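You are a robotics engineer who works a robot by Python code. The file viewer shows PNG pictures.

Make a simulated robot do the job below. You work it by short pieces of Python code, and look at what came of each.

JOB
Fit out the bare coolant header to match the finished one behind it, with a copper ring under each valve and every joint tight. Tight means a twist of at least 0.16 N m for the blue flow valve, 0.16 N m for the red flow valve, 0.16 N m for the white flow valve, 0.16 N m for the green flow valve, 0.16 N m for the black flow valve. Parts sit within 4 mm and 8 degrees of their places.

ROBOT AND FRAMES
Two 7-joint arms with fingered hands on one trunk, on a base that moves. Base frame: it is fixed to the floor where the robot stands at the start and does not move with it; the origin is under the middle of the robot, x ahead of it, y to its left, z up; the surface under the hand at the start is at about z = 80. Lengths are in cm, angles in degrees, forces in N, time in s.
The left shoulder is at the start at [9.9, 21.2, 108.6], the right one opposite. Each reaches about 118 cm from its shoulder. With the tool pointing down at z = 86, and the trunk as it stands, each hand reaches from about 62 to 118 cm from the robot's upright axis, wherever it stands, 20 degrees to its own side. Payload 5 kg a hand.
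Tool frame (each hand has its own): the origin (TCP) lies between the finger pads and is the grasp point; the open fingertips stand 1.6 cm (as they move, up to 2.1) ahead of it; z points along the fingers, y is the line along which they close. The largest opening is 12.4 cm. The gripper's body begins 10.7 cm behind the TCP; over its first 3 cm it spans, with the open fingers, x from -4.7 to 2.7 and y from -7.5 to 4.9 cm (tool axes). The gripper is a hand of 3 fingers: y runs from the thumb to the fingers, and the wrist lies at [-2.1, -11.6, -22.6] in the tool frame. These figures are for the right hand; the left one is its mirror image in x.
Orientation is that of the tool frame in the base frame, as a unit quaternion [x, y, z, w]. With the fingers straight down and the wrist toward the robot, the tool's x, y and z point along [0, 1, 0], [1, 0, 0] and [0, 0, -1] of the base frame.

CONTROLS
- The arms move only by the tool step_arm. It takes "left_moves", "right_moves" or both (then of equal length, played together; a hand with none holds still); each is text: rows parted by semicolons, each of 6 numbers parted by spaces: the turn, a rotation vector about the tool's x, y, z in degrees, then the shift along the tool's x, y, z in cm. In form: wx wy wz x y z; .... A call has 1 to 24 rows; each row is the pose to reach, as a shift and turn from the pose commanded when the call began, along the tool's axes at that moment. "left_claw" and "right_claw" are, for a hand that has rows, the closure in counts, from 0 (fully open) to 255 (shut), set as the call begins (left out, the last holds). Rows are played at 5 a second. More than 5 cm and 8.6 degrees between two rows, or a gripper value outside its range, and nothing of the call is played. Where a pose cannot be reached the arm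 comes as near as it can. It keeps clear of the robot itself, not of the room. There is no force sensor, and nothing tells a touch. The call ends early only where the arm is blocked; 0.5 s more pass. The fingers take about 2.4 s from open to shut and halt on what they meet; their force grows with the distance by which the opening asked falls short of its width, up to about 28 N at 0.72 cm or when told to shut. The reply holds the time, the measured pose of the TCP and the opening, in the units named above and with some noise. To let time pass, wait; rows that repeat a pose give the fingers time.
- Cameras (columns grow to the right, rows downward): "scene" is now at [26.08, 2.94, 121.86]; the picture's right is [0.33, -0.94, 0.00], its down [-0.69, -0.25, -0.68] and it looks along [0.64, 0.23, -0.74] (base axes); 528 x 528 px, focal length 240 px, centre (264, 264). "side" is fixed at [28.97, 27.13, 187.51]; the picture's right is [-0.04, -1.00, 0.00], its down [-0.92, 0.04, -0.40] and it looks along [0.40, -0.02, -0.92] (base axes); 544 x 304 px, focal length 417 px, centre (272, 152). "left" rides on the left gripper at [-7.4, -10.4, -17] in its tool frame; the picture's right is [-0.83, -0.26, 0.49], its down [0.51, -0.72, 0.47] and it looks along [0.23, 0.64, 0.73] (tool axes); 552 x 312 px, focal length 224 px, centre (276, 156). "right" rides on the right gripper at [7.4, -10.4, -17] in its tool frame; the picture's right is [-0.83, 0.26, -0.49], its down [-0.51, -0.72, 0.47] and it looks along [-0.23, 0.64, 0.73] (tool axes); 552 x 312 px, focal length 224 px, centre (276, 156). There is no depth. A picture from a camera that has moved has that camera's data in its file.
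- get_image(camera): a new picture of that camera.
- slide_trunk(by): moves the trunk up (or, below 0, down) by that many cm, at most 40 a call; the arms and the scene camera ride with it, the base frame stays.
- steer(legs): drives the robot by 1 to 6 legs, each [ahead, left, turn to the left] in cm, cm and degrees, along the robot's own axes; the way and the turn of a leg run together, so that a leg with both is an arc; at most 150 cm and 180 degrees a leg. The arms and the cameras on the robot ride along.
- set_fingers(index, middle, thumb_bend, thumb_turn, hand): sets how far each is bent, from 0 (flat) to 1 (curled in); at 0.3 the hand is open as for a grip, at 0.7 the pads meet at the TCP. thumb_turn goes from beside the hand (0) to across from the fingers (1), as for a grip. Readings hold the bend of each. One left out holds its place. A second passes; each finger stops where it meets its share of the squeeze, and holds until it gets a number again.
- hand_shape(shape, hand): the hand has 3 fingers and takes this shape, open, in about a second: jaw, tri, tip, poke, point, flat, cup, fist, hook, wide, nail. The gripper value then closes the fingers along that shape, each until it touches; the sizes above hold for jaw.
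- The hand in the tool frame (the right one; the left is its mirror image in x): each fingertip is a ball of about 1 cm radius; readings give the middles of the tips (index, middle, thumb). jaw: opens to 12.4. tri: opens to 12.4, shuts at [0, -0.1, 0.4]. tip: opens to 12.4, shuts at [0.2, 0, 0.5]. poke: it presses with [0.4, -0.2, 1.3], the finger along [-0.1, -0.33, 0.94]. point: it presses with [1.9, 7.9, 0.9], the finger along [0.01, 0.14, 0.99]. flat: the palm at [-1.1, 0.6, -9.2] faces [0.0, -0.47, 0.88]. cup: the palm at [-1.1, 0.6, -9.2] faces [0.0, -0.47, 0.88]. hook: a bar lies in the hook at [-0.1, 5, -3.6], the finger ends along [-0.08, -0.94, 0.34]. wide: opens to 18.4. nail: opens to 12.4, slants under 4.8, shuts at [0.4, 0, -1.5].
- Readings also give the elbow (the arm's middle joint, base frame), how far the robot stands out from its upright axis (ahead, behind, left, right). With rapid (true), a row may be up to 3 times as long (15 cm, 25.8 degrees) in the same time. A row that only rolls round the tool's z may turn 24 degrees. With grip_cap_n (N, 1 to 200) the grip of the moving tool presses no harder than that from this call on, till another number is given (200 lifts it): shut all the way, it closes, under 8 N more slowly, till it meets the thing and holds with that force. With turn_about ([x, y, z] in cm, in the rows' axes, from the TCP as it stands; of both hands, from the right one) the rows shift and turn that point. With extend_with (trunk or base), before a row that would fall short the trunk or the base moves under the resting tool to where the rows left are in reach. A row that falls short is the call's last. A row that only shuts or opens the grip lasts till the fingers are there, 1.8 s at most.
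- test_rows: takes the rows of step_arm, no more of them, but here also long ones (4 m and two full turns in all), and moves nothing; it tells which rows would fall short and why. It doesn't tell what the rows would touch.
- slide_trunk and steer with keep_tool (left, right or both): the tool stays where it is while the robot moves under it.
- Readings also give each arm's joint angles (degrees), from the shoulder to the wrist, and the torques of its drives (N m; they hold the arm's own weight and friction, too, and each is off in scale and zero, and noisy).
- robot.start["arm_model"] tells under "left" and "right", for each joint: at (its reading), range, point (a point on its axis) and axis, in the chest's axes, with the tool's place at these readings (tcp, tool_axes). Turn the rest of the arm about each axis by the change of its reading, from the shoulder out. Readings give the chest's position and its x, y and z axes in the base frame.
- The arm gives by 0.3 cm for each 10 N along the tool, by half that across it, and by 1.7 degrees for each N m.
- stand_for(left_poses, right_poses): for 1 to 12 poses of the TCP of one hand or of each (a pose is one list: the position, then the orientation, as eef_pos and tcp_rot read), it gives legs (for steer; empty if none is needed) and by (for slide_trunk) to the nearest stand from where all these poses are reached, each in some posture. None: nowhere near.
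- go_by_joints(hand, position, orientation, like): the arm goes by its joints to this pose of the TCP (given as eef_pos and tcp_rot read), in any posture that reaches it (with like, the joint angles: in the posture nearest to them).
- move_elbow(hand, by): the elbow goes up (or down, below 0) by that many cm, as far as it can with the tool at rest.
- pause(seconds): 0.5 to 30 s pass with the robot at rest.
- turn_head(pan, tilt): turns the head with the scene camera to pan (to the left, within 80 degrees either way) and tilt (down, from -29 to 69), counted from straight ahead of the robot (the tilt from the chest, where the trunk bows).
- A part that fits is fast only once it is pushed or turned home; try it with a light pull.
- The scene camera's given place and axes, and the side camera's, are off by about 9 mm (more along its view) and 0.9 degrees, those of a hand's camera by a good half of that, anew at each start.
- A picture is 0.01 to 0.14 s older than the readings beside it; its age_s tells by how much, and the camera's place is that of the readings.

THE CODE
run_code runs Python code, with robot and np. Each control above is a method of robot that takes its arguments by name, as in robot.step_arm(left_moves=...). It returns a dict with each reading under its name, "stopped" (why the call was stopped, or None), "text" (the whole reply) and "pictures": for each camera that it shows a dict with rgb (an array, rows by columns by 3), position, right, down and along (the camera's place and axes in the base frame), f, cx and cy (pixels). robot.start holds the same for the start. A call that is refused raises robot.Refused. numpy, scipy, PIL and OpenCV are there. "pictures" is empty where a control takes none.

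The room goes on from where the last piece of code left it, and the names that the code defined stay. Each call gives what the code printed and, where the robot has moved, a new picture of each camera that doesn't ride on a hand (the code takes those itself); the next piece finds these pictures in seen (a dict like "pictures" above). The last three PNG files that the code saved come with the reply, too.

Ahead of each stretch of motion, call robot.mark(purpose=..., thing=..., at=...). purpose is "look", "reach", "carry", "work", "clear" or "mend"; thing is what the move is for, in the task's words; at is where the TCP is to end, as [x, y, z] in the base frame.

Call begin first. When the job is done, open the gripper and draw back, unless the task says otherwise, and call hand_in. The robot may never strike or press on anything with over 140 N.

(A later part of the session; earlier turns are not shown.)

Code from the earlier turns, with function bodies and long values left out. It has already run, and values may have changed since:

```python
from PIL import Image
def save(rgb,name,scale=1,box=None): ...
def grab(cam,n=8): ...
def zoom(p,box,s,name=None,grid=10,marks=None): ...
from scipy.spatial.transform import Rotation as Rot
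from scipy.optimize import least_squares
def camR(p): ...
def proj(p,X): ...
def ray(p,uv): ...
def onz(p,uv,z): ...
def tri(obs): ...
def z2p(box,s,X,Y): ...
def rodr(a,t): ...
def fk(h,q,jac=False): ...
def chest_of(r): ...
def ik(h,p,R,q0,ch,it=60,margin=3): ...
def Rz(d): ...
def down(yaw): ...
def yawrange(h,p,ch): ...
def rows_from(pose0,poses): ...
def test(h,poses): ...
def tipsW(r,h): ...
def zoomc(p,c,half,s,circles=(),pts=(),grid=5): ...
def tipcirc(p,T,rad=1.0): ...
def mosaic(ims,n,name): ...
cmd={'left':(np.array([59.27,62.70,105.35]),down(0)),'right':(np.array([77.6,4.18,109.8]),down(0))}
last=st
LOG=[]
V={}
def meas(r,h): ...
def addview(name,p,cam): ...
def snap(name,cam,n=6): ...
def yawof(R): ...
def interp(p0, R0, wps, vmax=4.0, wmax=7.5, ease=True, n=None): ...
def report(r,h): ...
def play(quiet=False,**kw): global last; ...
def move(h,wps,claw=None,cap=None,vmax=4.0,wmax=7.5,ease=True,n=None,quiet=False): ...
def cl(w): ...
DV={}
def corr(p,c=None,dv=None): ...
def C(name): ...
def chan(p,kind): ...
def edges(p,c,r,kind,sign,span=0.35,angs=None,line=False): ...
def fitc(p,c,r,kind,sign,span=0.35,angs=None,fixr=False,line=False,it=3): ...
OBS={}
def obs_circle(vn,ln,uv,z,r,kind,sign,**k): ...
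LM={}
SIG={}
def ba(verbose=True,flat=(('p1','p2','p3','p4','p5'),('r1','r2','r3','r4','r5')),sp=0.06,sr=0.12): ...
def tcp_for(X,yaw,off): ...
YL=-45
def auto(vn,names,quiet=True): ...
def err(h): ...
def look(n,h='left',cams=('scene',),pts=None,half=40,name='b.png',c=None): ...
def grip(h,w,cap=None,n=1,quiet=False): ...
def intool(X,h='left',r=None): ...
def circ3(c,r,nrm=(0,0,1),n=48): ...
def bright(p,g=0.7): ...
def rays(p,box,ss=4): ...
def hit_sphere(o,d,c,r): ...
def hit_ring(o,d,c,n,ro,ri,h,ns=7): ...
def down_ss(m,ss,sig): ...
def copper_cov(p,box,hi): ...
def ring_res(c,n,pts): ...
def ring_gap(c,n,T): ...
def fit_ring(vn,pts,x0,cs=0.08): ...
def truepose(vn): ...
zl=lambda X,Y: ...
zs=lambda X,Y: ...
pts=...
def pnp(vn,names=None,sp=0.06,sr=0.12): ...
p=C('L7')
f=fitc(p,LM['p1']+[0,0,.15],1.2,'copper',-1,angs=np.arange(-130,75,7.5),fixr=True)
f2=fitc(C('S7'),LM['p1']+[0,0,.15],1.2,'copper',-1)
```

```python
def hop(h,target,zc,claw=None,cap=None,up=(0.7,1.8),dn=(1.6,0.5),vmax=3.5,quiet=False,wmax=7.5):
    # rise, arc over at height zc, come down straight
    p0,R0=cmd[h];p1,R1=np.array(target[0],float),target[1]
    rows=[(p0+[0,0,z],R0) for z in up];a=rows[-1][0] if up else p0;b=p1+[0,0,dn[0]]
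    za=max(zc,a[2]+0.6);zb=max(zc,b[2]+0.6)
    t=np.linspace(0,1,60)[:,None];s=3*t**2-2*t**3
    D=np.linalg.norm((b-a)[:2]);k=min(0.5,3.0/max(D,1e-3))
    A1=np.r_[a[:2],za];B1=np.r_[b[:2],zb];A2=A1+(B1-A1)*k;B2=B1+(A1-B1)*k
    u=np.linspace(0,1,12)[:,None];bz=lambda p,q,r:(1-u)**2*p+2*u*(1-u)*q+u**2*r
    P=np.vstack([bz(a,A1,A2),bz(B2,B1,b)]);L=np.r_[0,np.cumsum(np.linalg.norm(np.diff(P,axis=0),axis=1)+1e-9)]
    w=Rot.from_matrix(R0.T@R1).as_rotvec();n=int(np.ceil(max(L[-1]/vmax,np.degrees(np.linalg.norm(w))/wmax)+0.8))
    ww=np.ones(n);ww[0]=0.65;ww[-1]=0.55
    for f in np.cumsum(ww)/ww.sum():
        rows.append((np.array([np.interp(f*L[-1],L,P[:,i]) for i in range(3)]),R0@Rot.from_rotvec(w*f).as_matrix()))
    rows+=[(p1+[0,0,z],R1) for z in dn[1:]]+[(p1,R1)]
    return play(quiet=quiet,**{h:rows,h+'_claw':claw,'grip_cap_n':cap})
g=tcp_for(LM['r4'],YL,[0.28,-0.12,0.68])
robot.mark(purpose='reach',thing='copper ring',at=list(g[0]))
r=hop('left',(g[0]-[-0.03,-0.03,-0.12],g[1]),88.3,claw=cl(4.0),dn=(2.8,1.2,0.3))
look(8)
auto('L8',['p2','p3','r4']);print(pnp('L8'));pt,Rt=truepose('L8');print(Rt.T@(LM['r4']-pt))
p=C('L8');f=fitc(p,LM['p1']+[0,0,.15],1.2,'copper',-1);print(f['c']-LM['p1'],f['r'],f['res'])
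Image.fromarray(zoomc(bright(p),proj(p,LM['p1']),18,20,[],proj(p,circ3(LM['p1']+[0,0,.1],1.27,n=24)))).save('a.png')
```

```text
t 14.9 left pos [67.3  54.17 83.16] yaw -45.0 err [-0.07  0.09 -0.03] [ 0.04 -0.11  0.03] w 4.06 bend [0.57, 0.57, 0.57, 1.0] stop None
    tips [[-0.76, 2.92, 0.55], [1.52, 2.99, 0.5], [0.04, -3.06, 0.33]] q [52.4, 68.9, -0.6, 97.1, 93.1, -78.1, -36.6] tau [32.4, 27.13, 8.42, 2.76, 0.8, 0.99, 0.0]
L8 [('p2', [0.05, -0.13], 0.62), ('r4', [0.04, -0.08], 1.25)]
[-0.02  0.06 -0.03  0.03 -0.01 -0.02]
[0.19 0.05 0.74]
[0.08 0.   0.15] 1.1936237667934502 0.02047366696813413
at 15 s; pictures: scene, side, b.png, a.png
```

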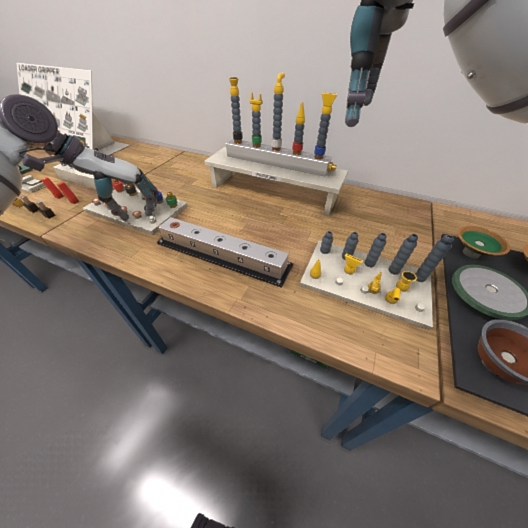

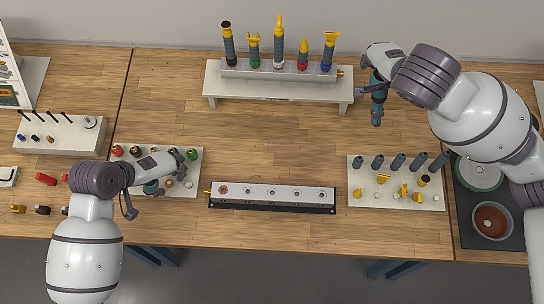

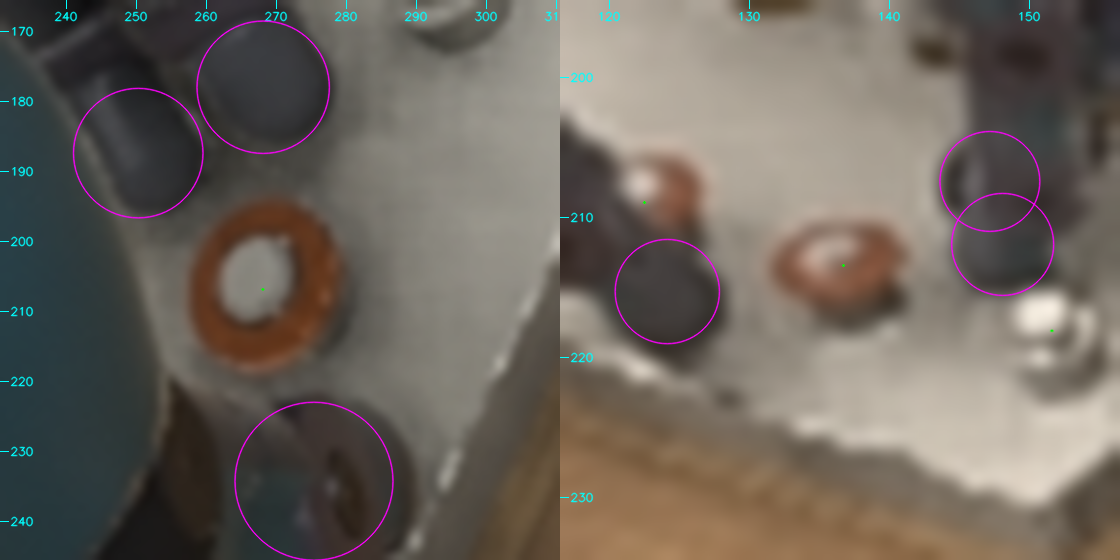

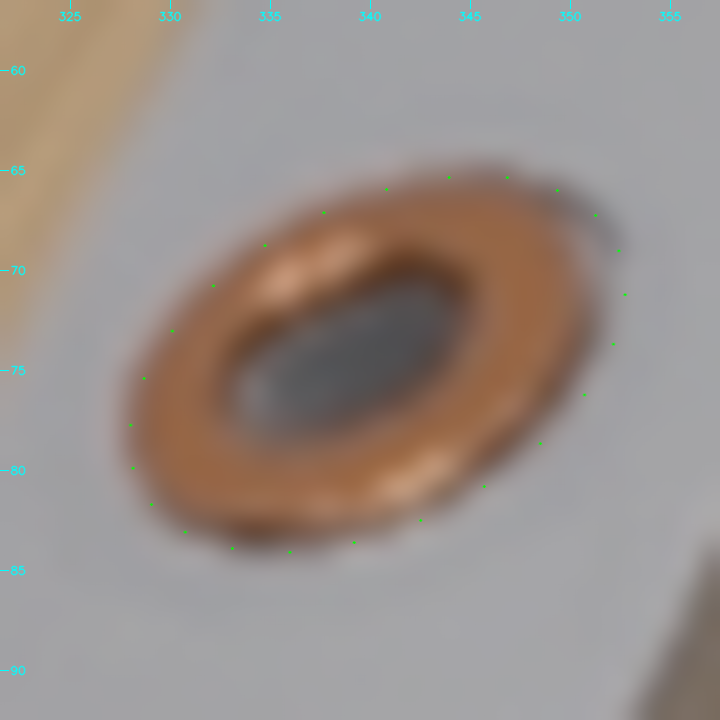

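```python
def tipcircle(r,h):
    T=np.array(r[h+'_fingertips']);A=2*(T[1:,:2]-T[0,:2]);b=(T[1:,:2]**2).sum(1)-(T[0,:2]**2).sum();c=np.linalg.solve(A,b);return c,np.linalg.norm(T[0,:2]-c)
r=grip('left',0,cap=5);print(tipcircle(r,'left'));snap('L9','left')
off=np.array([0.25,0.0,0.75]);g=tcp_for(LM['p2'],YL,off);tg=np.r_[g[0][:2],86.75]-[0.05,0.08,0.15]
robot.mark(purpose='carry',thing='copper ring',at=list(np.r_[g[0][:2],86.4]))
r=hop('left',(tg,g[1]),88.3,up=(0.6,1.5,2.9),dn=(0.8,0.25),vmax=3);print(tipcircle(r,'left'))
def ringlook(n,port,off):
    snap('L%d'%n,'left');snap('S%d'%n,'scene');auto('L%d'%n,[q for q in('p2','p3','p4','p5') if q>port]);print(pnp('L%d'%n))
    ims=[]
    for vn,half,s in [('L%d'%n,20,14),('S%d'%n,10,28)]:
        p=C(vn);pm,Rm=truepose('L%d'%n);c=pm+Rm@off
        ims.append(zoomc(bright(p),proj(p,c),half,s,[],np.r_[proj(p,circ3(c,1.15,n=24)),proj(p,circ3(c,.65,n=12))]))
    mosaic(ims,2,'a.png');print('tcp',pm,'ring-port',c-LM[port])
ringlook(10,'p2',off)
```

```text
t 15.6 left pos [67.32 54.16 83.18] yaw -45.0 err [-0.05  0.08 -0.01] [ 0.04 -0.11  0.03] w 3.31 bend [0.6, 0.61, 0.59, 1.0] stop None
    tips [[-0.82, 2.54, 0.49], [1.52, 2.41, 0.54], [-0.04, -2.55, 0.3]] q [52.5, 68.9, -0.7, 97.1, 93.1, -78.2, -36.5] tau [31.86, 27.79, 8.15, 3.02, 0.83, 0.76, -0.2]
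(array([0.22, 0.09]), np.float64(2.6567913733038924))
t 18.9 left pos [63.66 33.12 86.59] yaw -45.1 err [ 0.08  0.21 -0.01] [ 0.15 -0.06 -0.08] w 0.0 bend [0.7, 0.71, 0.71, 1.0] stop None
    tips [[-0.9, 0.49, 0.55], [1.41, 0.36, 0.42], [-0.03, -0.81, 0.29]] q [62.5, 63.9, -11.7, 120.9, 82.3, -79.1, -7.8] tau [37.78, 20.52, 8.48, 1.96, 0.93, 1.99, 0.06]
(array([0.25, 0.32]), np.float64(1.1617987261560307))
L10 [('p3', [-0.12, -0.13], 0.62), ('p4', [-0.13, -0.12], 0.61), ('p5', [-0.15, -0.08], 0.6)]
[ 0.1   0.13  0.01 -0.04 -0.01  0.08]
tcp [63.76 33.25 86.6 ] ring-port [0.13 0.26 1.43]
at 19 s; pictures: scene, side, a.png
```

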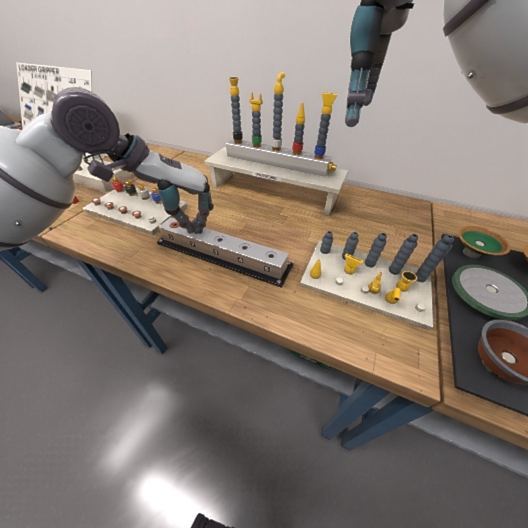

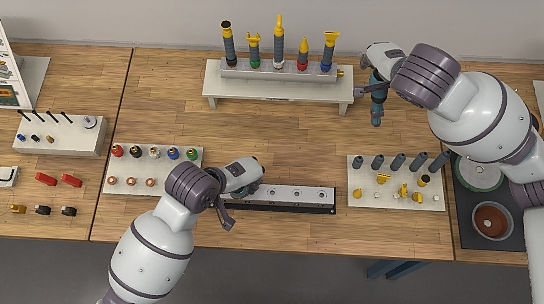

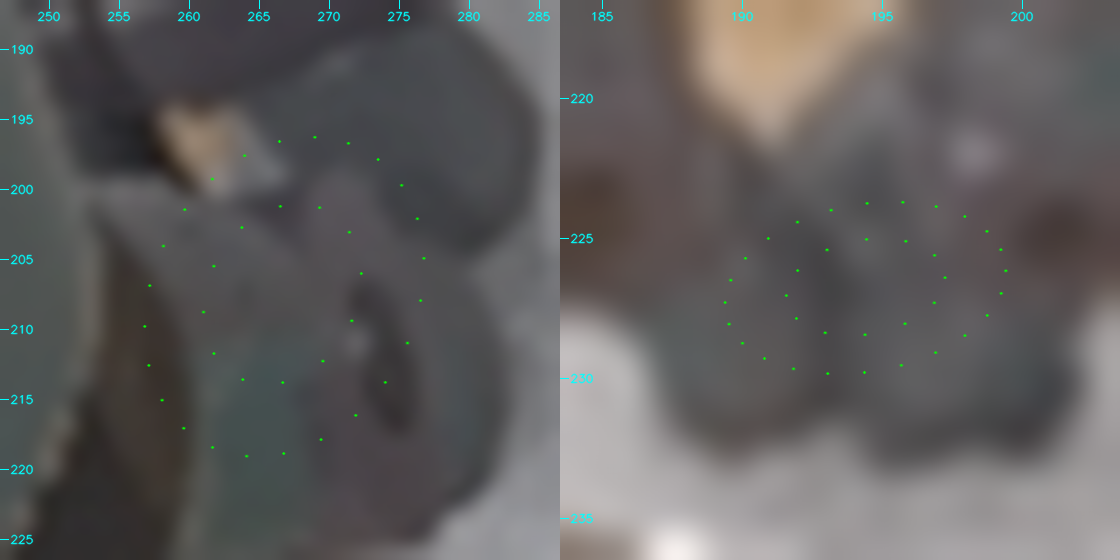

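```python
for vn in V:
    if V[vn]['cam']=='left':
        pm,Rm=meas(V[vn]['r'],'left');rr=V[vn]['r'];ch=chest_of(rr);pf,Rf=fk('left',rr['left_joint angles']);pf=ch[0]+ch[1]@pf
        print(vn,'cam in tool',Rm.T@(V[vn]['position']-pm),Rot.from_matrix((Rm.T@camR(V[vn]))@(meas(V['L0']['r'],'left')[1].T@camR(V['L0'])).T).as_rotvec(degrees=True),'dv',DV.get(vn),'read-cmd',pm-V[vn]['cmd']['left'][0],'fk-cmd',pf-V[vn]['cmd']['left'][0])
print(LOG[-2][0]['text'][:200])
zoom(V['S10'],(75,170,200,240),8,'a.png',marks=[proj(C('S10'),LM['r%d'%i]) for i in range(1,6)]);
```

```text
L0 cam in tool [ -7.29 -10.58 -17.02] [0. 0. 0.] dv [ 0.01  0.01  0.01 -0.01 -0.02  0.07] read-cmd [ 0.03  0.01 -0.03] fk-cmd [-0.01 -0.02  0.02]
L1 cam in tool [ -7.37 -10.37 -17.16] [-0.01  0.08 -0.09] dv [ 0.02 -0.   -0.03 -0.01 -0.01  0.04] read-cmd [-0.11  0.06 -0.06] fk-cmd [ 0.03 -0.03  0.12]
L2 cam in tool [ -7.44 -10.41 -17.13] [-0.04 -0.08 -0.3 ] dv [-0.03  0.02  0.04 -0.04  0.01 -0.09] read-cmd [-0.12  0.11 -0.23] fk-cmd [-0.14 -0.    0.03]
L3 cam in tool [ -7.57 -10.66 -17.1 ] [-0.17  0.06 -0.33] dv [ 0.03 -0.02 -0.    0.02 -0.    0.04] read-cmd [-0.   -0.13 -0.11] fk-cmd [-0.11 -0.24 -0.07]
L4 cam in tool [ -7.56 -10.66 -17.1 ] [-0.15  0.06 -0.32] dv None read-cmd [-0.01 -0.15 -0.08] fk-cmd [-0.15 -0.24 -0.07]
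L5 cam in tool [ -7.47 -10.54 -16.99] [-0.1   0.14 -0.36] dv [-0.04 -0.02 -0.02  0.03  0.   -0.04] read-cmd [0.12 0.07 0.17] fk-cmd [0.08 0.01 0.19]
L6 cam in tool [ -7.47 -10.43 -17.09] [-0.17  0.08 -0.29] dv [-0.01  0.02  0.01 -0.02  0.    0.  ] read-cmd [-0.02  0.15  0.27] fk-cmd [-0.02  0.07  0.45]
L7 cam in tool [ -7.47 -10.64 -17.21] [-0.07 -0.01 -0.08] dv [-0.03 -0.05 -0.06  0.06 -0.    0.02] read-cmd [0.11 0.16 0.28] fk-cmd [-0.11 -0.02  0.23]
L8 cam in tool [ -7.5  -10.5  -17.16] [-0.14 -0.07 -0.1 ] dv [-0.02  0.06 -0.03  0.03 -0.01 -0.02] read-cmd [-0.07  0.09 -0.03] fk-cmd [-0.09  0.04 -0.  ]
L9 cam in tool [ -7.5  -10.48 -17.17] [-0.1  -0.08 -0.1 ] dv None read-cmd [-0.05  0.08 -0.01] fk-cmd [-0.11  0.01 -0.02]
L10 cam in tool [ -7.61 -10.41 -17.16] [ 0.05 -0.07 -0.12] dv [ 0.1   0.13  0.01 -0.04 -0.01  0.08] read-cmd [ 0.08  0.21 -0.01] fk-cmd [0.03 0.11 0.15]
t: 15.6
left_eef_pos: [67.32, 54.16, 83.18]
left_tcp_rot: [0.924, 0.383, 0.001, 0.0]
left_grip_width: 3.31
left_shape: jaw
left_bend: [0.6, 0.61, 0.59, 1.0]
left_fingertips: [[-0.82, 2.54, 0.49], [1.5
at 19 s; pictures: a.png
```

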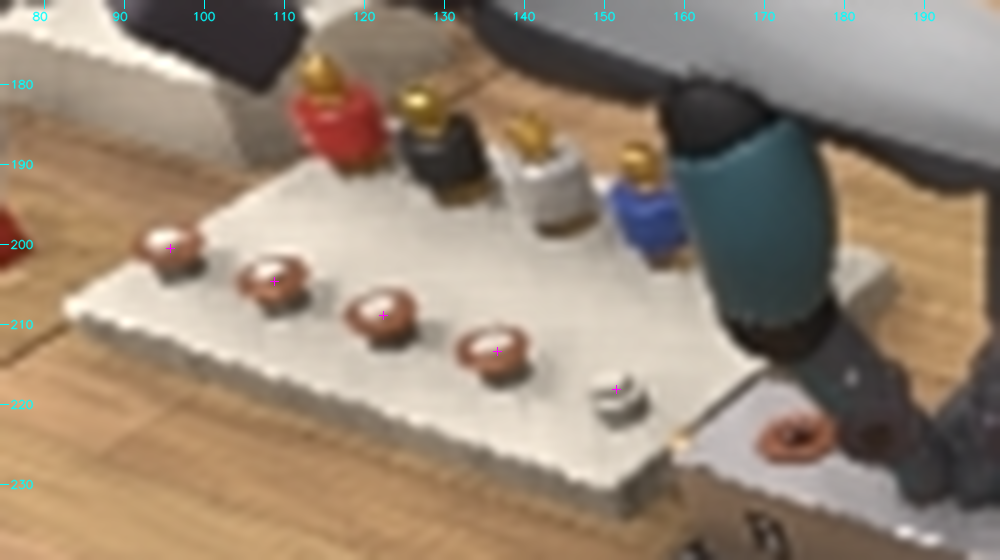

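```python
MOUNT={}
def upd_mount(h):
    ts=[];rs=[]
    for vn in V:
        if V[vn]['cam']==h:
            pm,Rm=meas(V[vn]['r'],h);ts.append(Rm.T@(V[vn]['position']-pm));rs.append(Rm.T@camR(V[vn]))
    nom=np.array([-7.4 if h=='left' else 7.4,-10.4,-17.0]);k=len(ts)/(len(ts)+6)
    MOUNT[h]=(k*np.mean(ts,0)+(1-k)*nom,Rot.from_matrix(np.array(rs)).mean().as_matrix())
upd_mount('left');upd_mount('right');print(MOUNT['left'][0])
def truepose(vn):
    h=V[vn]['cam'];q=corr(V[vn],np.zeros(6),DV.get(vn));R=camR(q)@MOUNT[h][1].T;return q['position']-R@MOUNT[h][0],R
for vn in V:
    if V[vn]['cam']=='left': print(vn,'true-cmd',truepose(vn)[0]-V[vn]['cmd']['left'][0],'true-read',truepose(vn)[0]-meas(V[vn]['r'],'left')[0])
g=tcp_for(LM['r4'],YL,[0.28,-0.08,0.68])
robot.mark(purpose='mend',thing='copper ring',at=list(g[0]))
r=hop('left',(g[0]-[-0.05,0.08,-0.05],g[1]),88.3,claw=cl(3.6),cap=20,up=(0.7,),dn=(2.8,1.2,0.3))
look(11);auto('L11',['p2','p3','r4']);print(pnp('L11'));pt,Rt=truepose('L11');print(Rt.T@(LM['r4']-pt))
```

```text
[ -7.45 -10.48 -17.08]
L0 true-cmd [-0.06  0.14 -0.09] true-read [-0.09  0.13 -0.06]
L1 true-cmd [ 0.03  0.12 -0.01] true-read [0.14 0.06 0.05]
L2 true-cmd [-0.12  0.12 -0.16] true-read [-0.    0.    0.07]
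L3 true-cmd [-0.15 -0.08 -0.07] true-read [-0.15  0.06  0.04]
L4 true-cmd [-0.19 -0.08 -0.04] true-read [-0.17  0.08  0.04]
L5 true-cmd [0.06 0.14 0.08] true-read [-0.06  0.07 -0.09]
L6 true-cmd [0.01 0.14 0.32] true-read [ 0.04 -0.01  0.05]
L7 true-cmd [-0.07  0.18  0.36] true-read [-0.17  0.03  0.08]
L8 true-cmd [-0.14  0.08  0.03] true-read [-0.08 -0.01  0.06]
L9 true-cmd [-0.11  0.01  0.08] true-read [-0.06 -0.07  0.09]
L10 true-cmd [0.06 0.17 0.05] true-read [-0.02 -0.04  0.06]
t 21.6 left pos [67.26 54.09 83.18] yaw -45.1 err [-0.1   0.09  0.06] [ 0.04 -0.11 -0.08] w 3.38 bend [0.58, 0.59, 0.59, 1.0] stop None
    tips [[-0.89, 2.6, 0.52], [1.47, 2.66, 0.47], [0.01, -2.9, 0.36]] q [52.4, 69.3, -0.9, 97.3, 93.4, -77.9, -36.5] tau [34.66, 27.49, 8.47, 3.9, 1.34, 1.35, 0.03]
L11 [('p2', [0.1, 0.14], 0.61), ('r4', [0.11, 0.1], 1.24)]
[-0.1  -0.09  0.01 -0.06  0.01 -0.06]
[0.32 0.05 0.84]
at 22 s; pictures: scene, side, b.png
```

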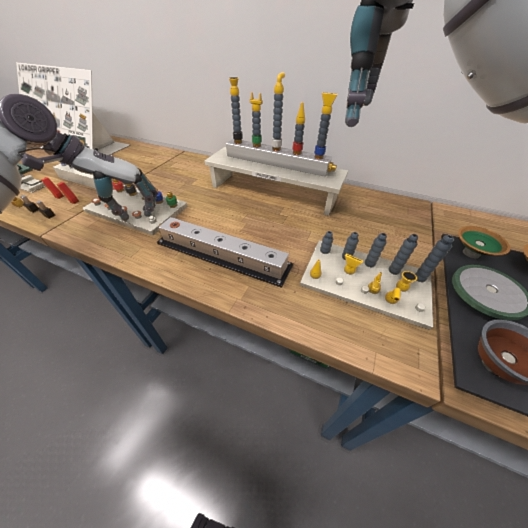

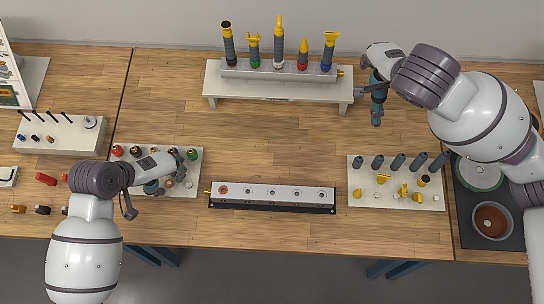

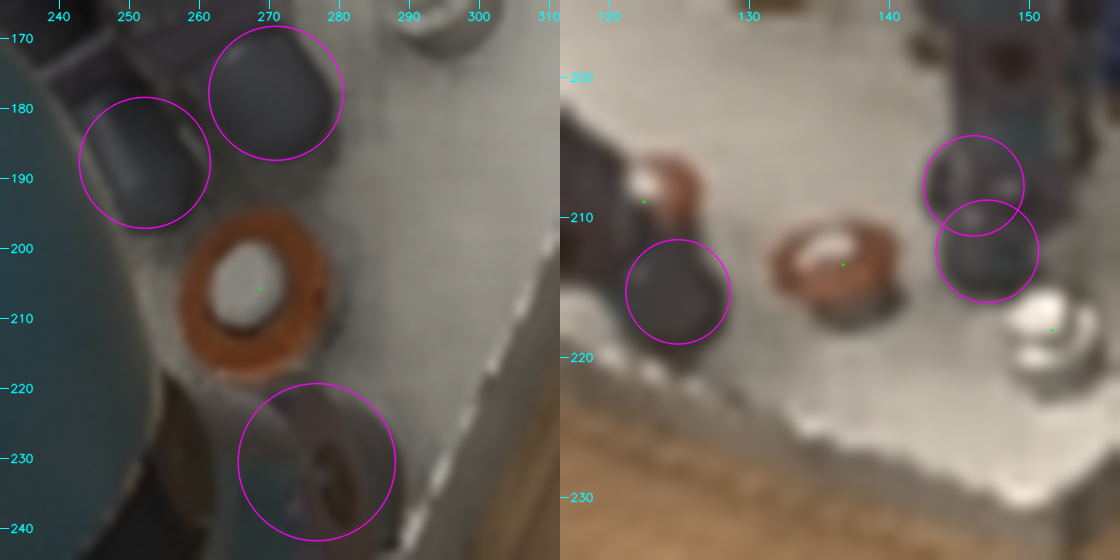

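```python
cmd_t=(cmd['left'][0]+[0,0,-0.12],cmd['left'][1])
r=play(left=[cmd_t]*6,left_claw=255,grip_cap_n=6);print(tipcircle(r,'left'))
look(12,half=28)
```

```text
t 23.2 left pos [67.29 54.06 83.2 ] yaw -45.1 err [-0.07  0.06  0.2 ] [ 0.15 -0.06 -0.08] w 1.26 bend [0.66, 0.66, 0.65, 1.0] stop None
    tips [[-0.92, 1.51, 0.48], [1.59, 1.62, 0.53], [-0.06, -2.03, 0.41]] q [52.6, 69.3, -1.1, 97.2, 93.3, -78.0, -36.5] tau [30.85, 27.44, 8.54, 3.24, 1.18, 1.14, -0.22]
(array([ 0.41, -0.04]), np.float64(2.0413101776761944))
at 23 s; pictures: scene, side, b.png
```

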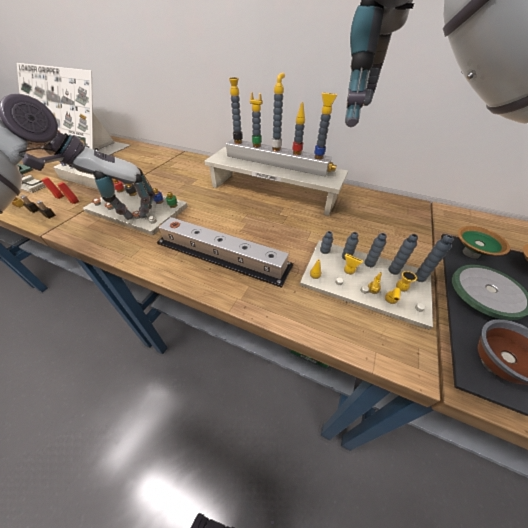

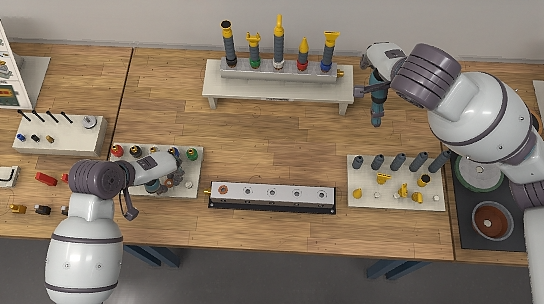

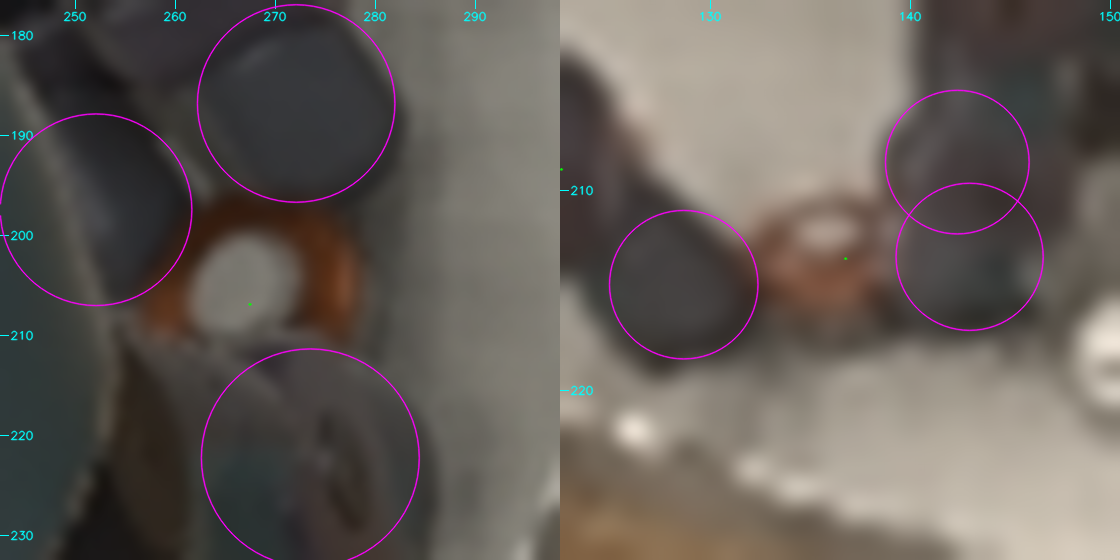

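```python
off=np.array([0.35,-0.04,0.78]);g=tcp_for(LM['p2'],YL,off);tg=np.r_[g[0][:2],86.55]-[0.05,0.16,0.08]
robot.mark(purpose='carry',thing='copper ring',at=list(np.r_[g[0][:2],86.4]))
r=hop('left',(tg,g[1]),88.3,up=(0.6,1.5,2.9),dn=(0.9,0.25),vmax=3);print(tipcircle(r,'left'))
ringlook(13,'p2',off)
```

```text
t 26.2 left pos [63.37 32.8  86.43] yaw -45.1 err [-0.16  0.07 -0.04] [-0.23 -0.34 -0.08] w 1.34 bend [0.68, 0.66, 0.65, 1.0] stop None
    tips [[-0.93, 1.36, 0.5], [1.59, 1.62, 0.53], [-0.03, -1.77, 0.28]] q [61.8, 64.2, -11.7, 121.4, 82.3, -78.2, -7.4] tau [35.5, 20.38, 8.71, 3.86, 0.53, 1.73, 0.08]
(array([0.48, 0.07]), np.float64(1.9084729908061961))
L13 [('p3', [0.07, -0.09], 0.62), ('p4', [0.07, -0.12], 0.61), ('p5', [0.07, -0.11], 0.6)]
[-0.04  0.07 -0.04  0.01  0.01 -0.02]
tcp [63.38 32.77 86.45] ring-port [-0.2  -0.12  1.25]
at 26 s; pictures: scene, side, a.png
```

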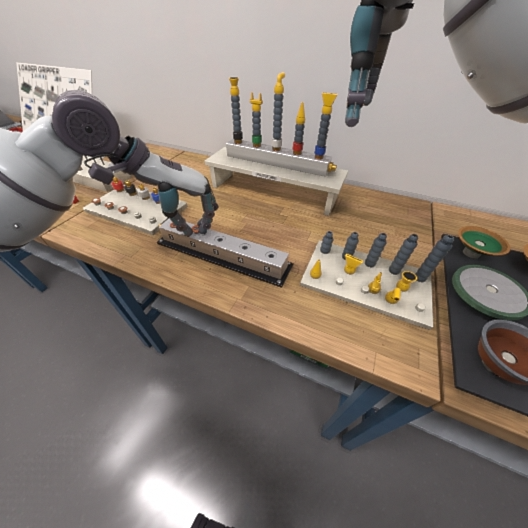

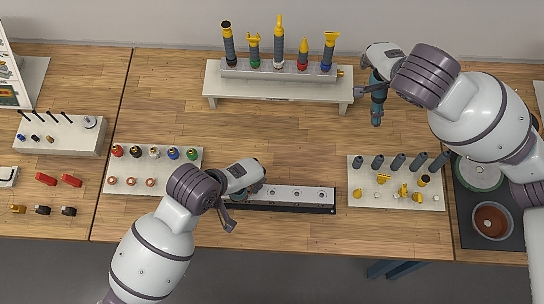

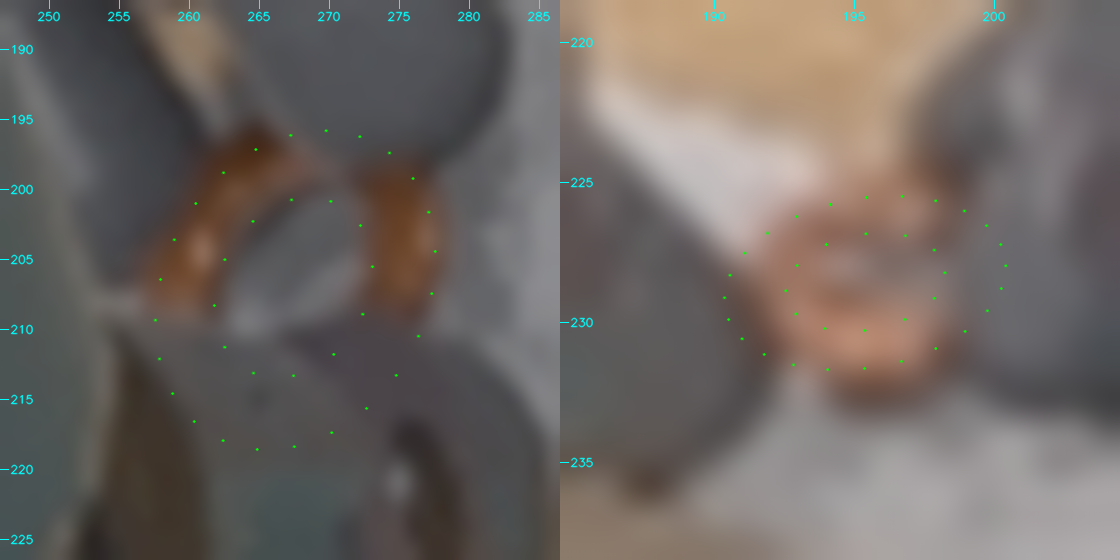

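```python
RH=0.24;RO=1.16;RI=0.64
def fit_ring(n,lo,li,so_,sc,org,x0=(.45,-.0,.8,0,0),cs=0.15):
    vn='L%d'%n;sn='S%d'%n;pm,Rm=truepose(vn);T=pm+np.array(V[vn]['r']['left_fingertips'])@Rm.T
    zl=lambda X,Y:z2p(org[0],14,X,Y);zs=lambda X,Y:z2p(org[1],28,X-560,Y)
    pts=[(vn,'o',zl(*u),0.05) for u in lo]+[(vn,'i',zl(*u),0.06) for u in li]+[(sn,'o',zs(*u),0.12) for u in so_]+[(sn,'c',zs(*sc),0.5)]
    def un(x): nn=np.array([x[3],x[4],1.]);return pm+Rm@x[:3],Rm@(nn/np.linalg.norm(nn))
    f=lambda x:np.r_[ring_res(*un(x),pts),(ring_gap(*un(x),T)-0.92)/cs]
    so=least_squares(f,x0);c,nn=un(so.x);print('tool',so.x,'tilt %.0f'%np.degrees(np.arccos(abs(nn[2]))),'cost %.1f'%(2*so.cost),'gaps',ring_gap(c,nn,T),'up',-nn)
    ims=[]
    for v,half,s in [(vn,20,14),(sn,10,28)]:
        p=C(v);ims.append(zoomc(bright(p),proj(p,c),half,s,[],np.r_[proj(p,circ3(c,RO,nn,n=24)),proj(p,circ3(c,RI,nn,n=12))]))
    mosaic(ims,2,'a.png');return c,nn
c,nn=fit_ring(13,[(443,240),(438,200),(432,300),(255,125),(145,280)],[(232,290),(240,240),(270,200),(320,178),(362,205),(368,260),(350,300)],[(870,408),(880,160),(780,215)],(868,280),((247,187),(185,219)))
print(c-LM['p2'])
```

```text
tool [ 0.32  0.12  0.81  0.1  -0.04] tilt 6 cost 20.3 gaps [0.67 0.82 0.86] up [-0.05 -0.1   0.99]
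[-0.11 -0.26  1.21]
at 26 s; pictures: a.png
```

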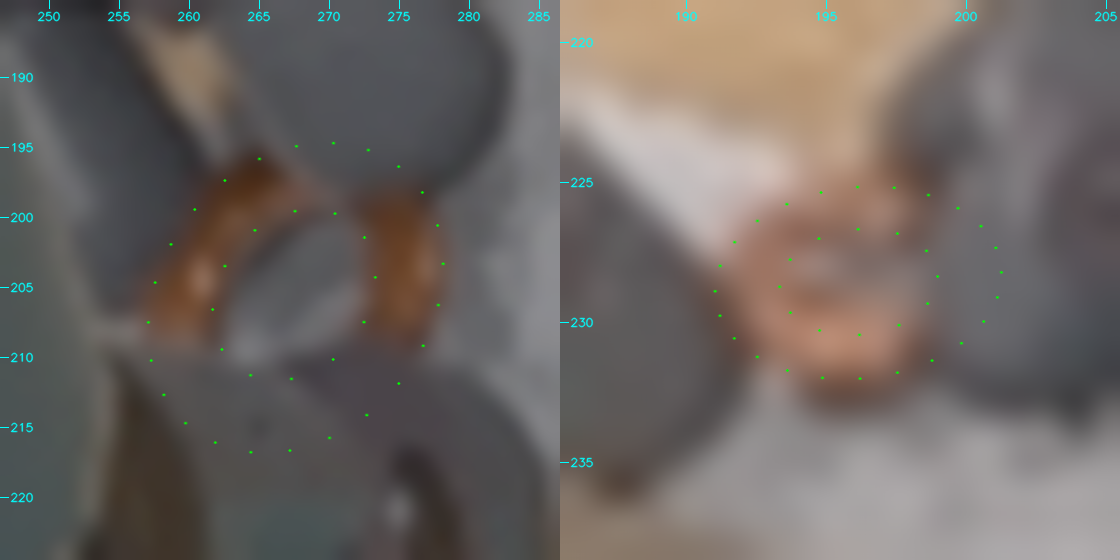

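```python
off=np.array([0.33,0.1,0.81])
def nudge(h,d,n=1,quiet=True): return move(h,[(cmd[h][0]+np.array(d),cmd[h][1])],n=n,quiet=quiet)
r=nudge('left',[0.11,0.25,-0.03]);ringlook(14,'p2',off)
```

```text
L14 [('p3', [-0.18, 0.05], 0.61), ('p4', [-0.17, 0.08], 0.6), ('p5', [-0.18, 0.16], 0.6)]
[ 0.09 -0.    0.1  -0.1  -0.01  0.03]
tcp [63.51 33.03 86.41] ring-port [0.01 0.02 1.17]
at 27 s; pictures: scene, side, a.png
```

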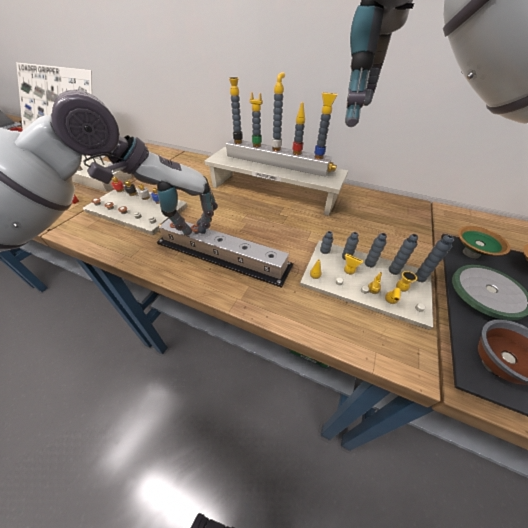

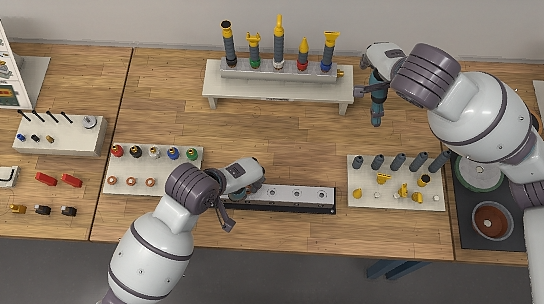

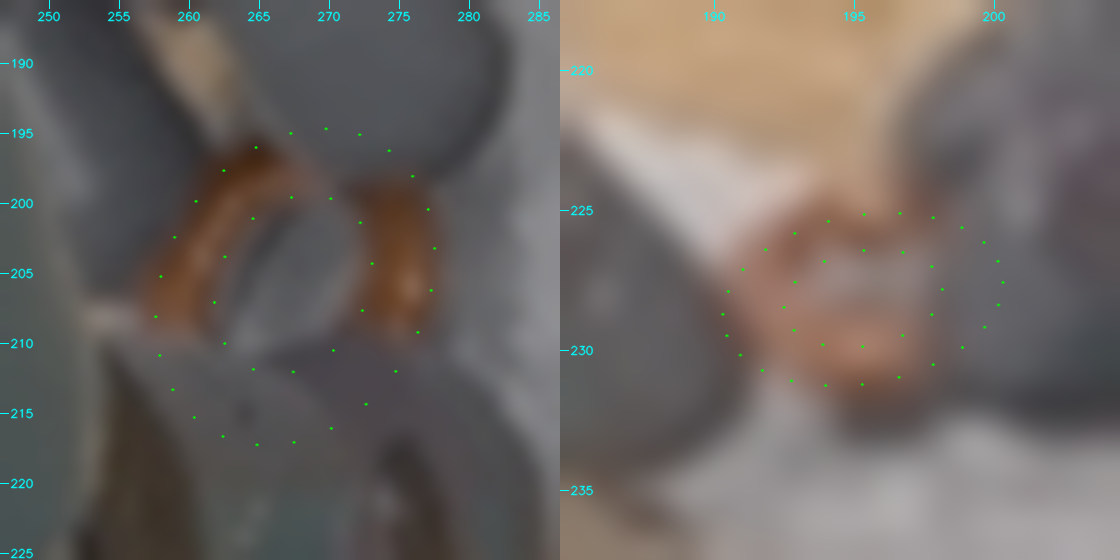

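```python
def release_ring(n,port):
    robot.mark(purpose='clear',thing='copper ring',at=list(cmd['left'][0]))
    r=grip('left',3.5,n=2,quiet=True);print('w',r['left_grip_width'],r['t'])
    vn='L%d'%n;snap(vn,'left');snap('S%d'%n,'scene');auto(vn,[q for q in('p2','p3','p4','p5') if q>port]);pnp(vn)
    p=C(vn);f=fitc(p,LM[port]+[0,0,.15],1.21,'copper',-1,angs=np.arange(-140,90,7.5),fixr=True,span=0.45);print('ring offset',f['c']-LM[port],f['res'],f['n'])
    ims=[zoomc(bright(C(v)),proj(C(v),LM[port]),half,s,[],proj(C(v),circ3(LM[port]+[0,0,.1],1.27,n=24))) for v,half,s in[(vn,20,12),('S%d'%n,10,24)]]
    mosaic(ims,2,'c.png');return np.linalg.norm((f['c']-LM[port])[:2])
def reach_ring(n,ring):
    g=tcp_for(LM[ring],YL,[0.28,-0.05,0.76])
    robot.mark(purpose='reach',thing='copper ring',at=list(g[0]))
    r=hop('left',(g[0]-[-0.14,0.04,0.03],g[1]),88.3,up=(0.7,),dn=(2.8,1.2,0.3),vmax=4,quiet=True)
    look(n,half=28);vn='L%d'%n
    p=C(vn);f=fitc(p,LM[ring],1.2,'copper',-1);pt,Rt=truepose(vn);print('ring in tool',Rt.T@(f['c']-pt),f['r'],f['res'],'z',pt[2],last['left_eef_pos'])
e=release_ring(15,'p2')
if e<0.2: reach_ring(16,'r3')
```

```text
w 3.6 28.5
L15 [('p3', [-0.18, 0.05], 0.62), ('p4', [-0.18, 0.09], 0.6), ('p5', [-0.18, 0.15], 0.59)]
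ring offset [ 0.03 -0.06  0.15] 0.019364373528601098 31
ring in tool [ 0.18 -0.    0.92] 1.244057401859691 0.0316163335061036 z 83.30767151784701 [67.84, 59.36, 83.23]
at 31 s; pictures: scene, side, c.png, b.png
```

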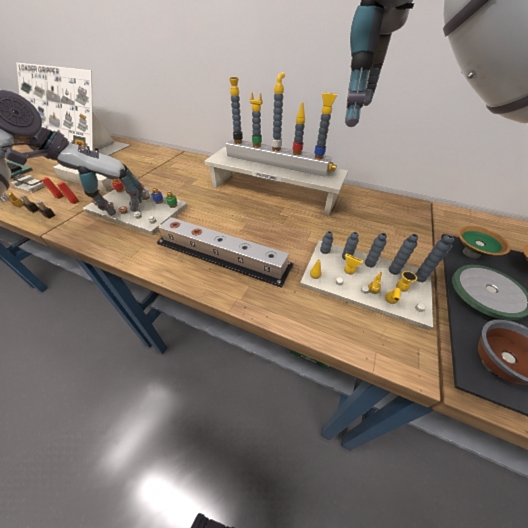

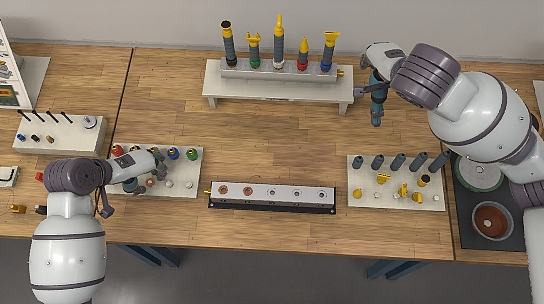

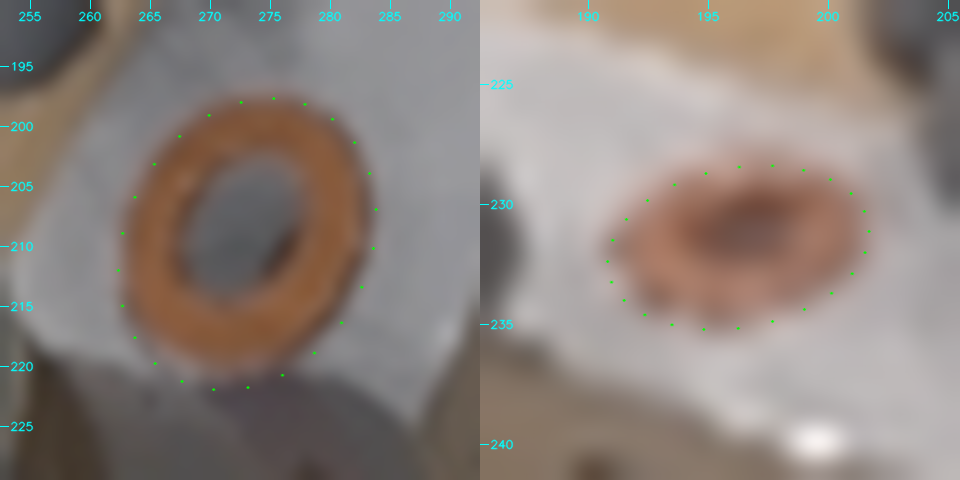

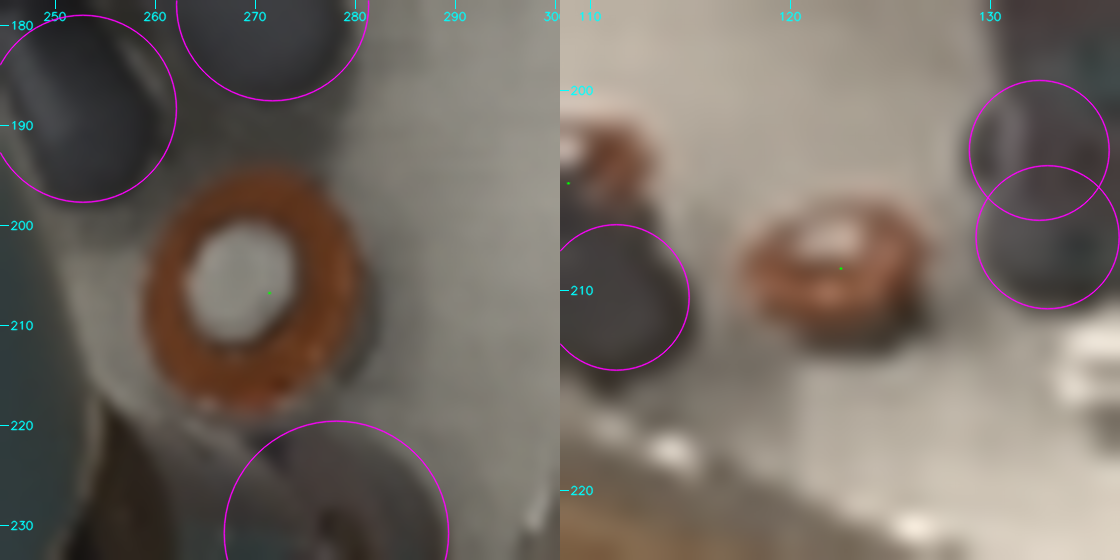

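```python
def ring_in_hand(vn,z=0.81):
    p=C(vn);pm,Rm=truepose(vn);c=pm+Rm@[0.33,0.05,z]
    for it in range(3):
        Xi,si=edges(p,c,0.58,'copper',1,0.3);Xo,so=edges(p,c,1.2,'copper',-1,0.3)
        Xi=Xi[si>0.55*np.percentile(si,85)];Xo=Xo[so>0.55*np.percentile(so,90)]
        f=lambda x:np.r_[np.linalg.norm(Xi[:,:2]-x,axis=1)-0.57,np.linalg.norm(Xo[:,:2]-x,axis=1)-1.22]
        s=least_squares(f,c[:2],loss='cauchy',f_scale=0.04);c[:2]=s.x
    return Rm.T@(c-pm),np.median(np.abs(s.fun))
print(ring_in_hand('L13'),ring_in_hand('L14'),ring_in_hand('L12'))
def carry_ring(n,port,bias=(-0.08,0.06,-0.02)):
    r=play(left=[(cmd['left'][0]+[0,0,-0.03],cmd['left'][1])]*6,left_claw=255,grip_cap_n=6,quiet=True);tc=tipcircle(r,'left');print('grip',tc)
    if not 1.75<tc[1]<2.2: print('not gripped');return None
    off=np.array([0.33,0.08,0.8]);g=tcp_for(LM[port],YL,off);tg=np.r_[g[0][:2],86.5]-bias
    robot.mark(purpose='carry',thing='copper ring',at=list(np.r_[g[0][:2],86.4]))
    r=hop('left',(tg,g[1]),88.3,up=(0.6,1.5,2.9),dn=(0.9,0.25),vmax=3.5);print(tipcircle(r,'left'))
    return check_ring(n,port)
def check_ring(n,port):
    vn='L%d'%n;snap(vn,'left');snap('S%d'%n,'scene');auto(vn,[q for q in('p2','p3','p4','p5') if q>port]);print(pnp(vn))
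    off,res=ring_in_hand(vn);pm,Rm=truepose(vn);c=pm+Rm@off;ims=[]
    for v,half,s in [(vn,20,14),('S%d'%n,10,28)]:
        p=C(v);ims.append(zoomc(bright(p),proj(p,c),half,s,[],np.r_[proj(p,circ3(c,1.16,n=24)),proj(p,circ3(c,.64,n=12))]))
    mosaic(ims,2,'a.png');print('off',off,res,'tcp',pm,'true-cmd',pm-cmd['left'][0],'ring-port',c-LM[port]);return c-LM[port]
d=carry_ring(17,'p3')
```

```text
(array([0.34, 0.1 , 0.81]), np.float64(0.03783525094944684)) (array([0.37, 0.13, 0.81]), np.float64(0.03382071991673208)) (array([0.3 , 0.09, 0.81]), np.float64(0.06168424984411358))
grip (array([ 0.22, -0.07]), np.float64(1.9611179793339328))
t 36.3 left pos [62.85 26.56 86.47] yaw -45.1 err [-0.21 -0.   -0.05] [ 0.    0.   -0.08] w 1.3 bend [0.66, 0.68, 0.66, 1.0] stop None
    tips [[-0.86, 1.54, 0.43], [1.66, 1.38, 0.38], [-0.02, -2.02, 0.33]] q [67.8, 59.2, -18.0, 125.4, 76.9, -81.3, 0.2] tau [34.53, 15.54, 8.31, 3.22, 0.47, 1.8, 0.07]
(array([ 0.3 , -0.06]), np.float64(1.981891555101689))
L17 [('p4', [-0.09, 0.01], 0.62), ('p5', [-0.09, 0.03], 0.6)]
[ 0.05  0.01  0.04 -0.03 -0.01  0.02]
off [ 0.23 -0.02  0.81] 0.046295702275742756 tcp [62.85 26.67 86.52] true-cmd [-0.21  0.1   0.  ] ring-port [-0.28  0.05  1.29]
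at 36 s; pictures: scene, side, a.png
```

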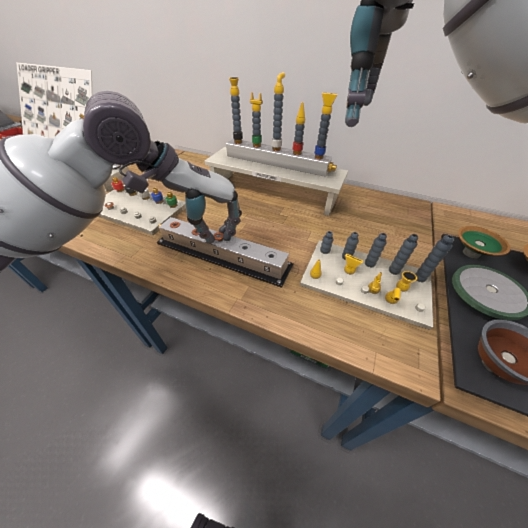

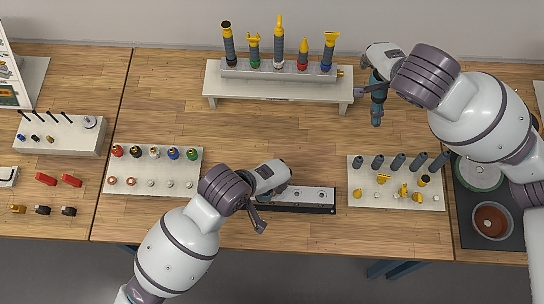

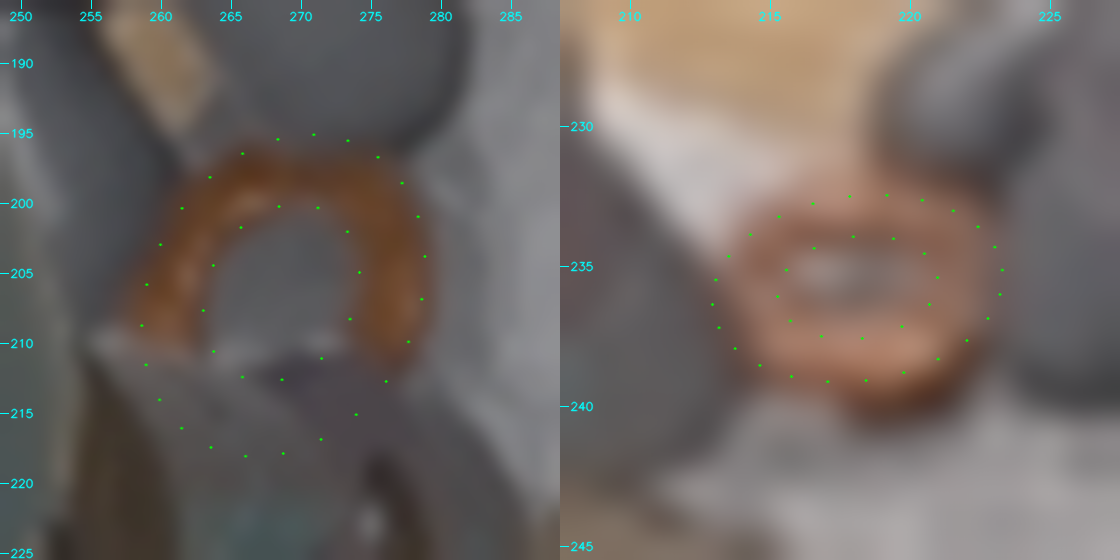

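```python
r=nudge('left',[-d[0],-d[1],-0.08]);d=check_ring(18,'p3')
zoom(V['L18'],(200,0,552,312),3,'d.png',grid=20)
if np.linalg.norm(d[:2])<0.08:
    e=release_ring(19,'p3')
    if e<0.2: reach_ring(20,'r2')
```

```text
L18 [('p4', [0.03, -0.06], 0.61), ('p5', [0.02, -0.03], 0.61)]
[-0.03  0.05  0.   -0.03  0.01 -0.02]
off [ 0.22 -0.04  0.81] 0.04888840661294047 tcp [63.14 26.59 86.52] true-cmd [-0.2   0.08  0.08] ring-port [-0.01 -0.02  1.29]
w 3.45 39.1
L19 [('p4', [0.04, -0.06], 0.62), ('p5', [0.06, -0.06], 0.61)]
ring offset [ 0.02 -0.06  0.15] 0.01922041671913255 31
ring in tool [0.14 0.02 0.94] 1.2455435140246294 0.030149748783453667 z 83.33086193194659 [68.38, 64.5, 83.33]
at 43 s; pictures: scene, side, d.png, c.png, b.png
```

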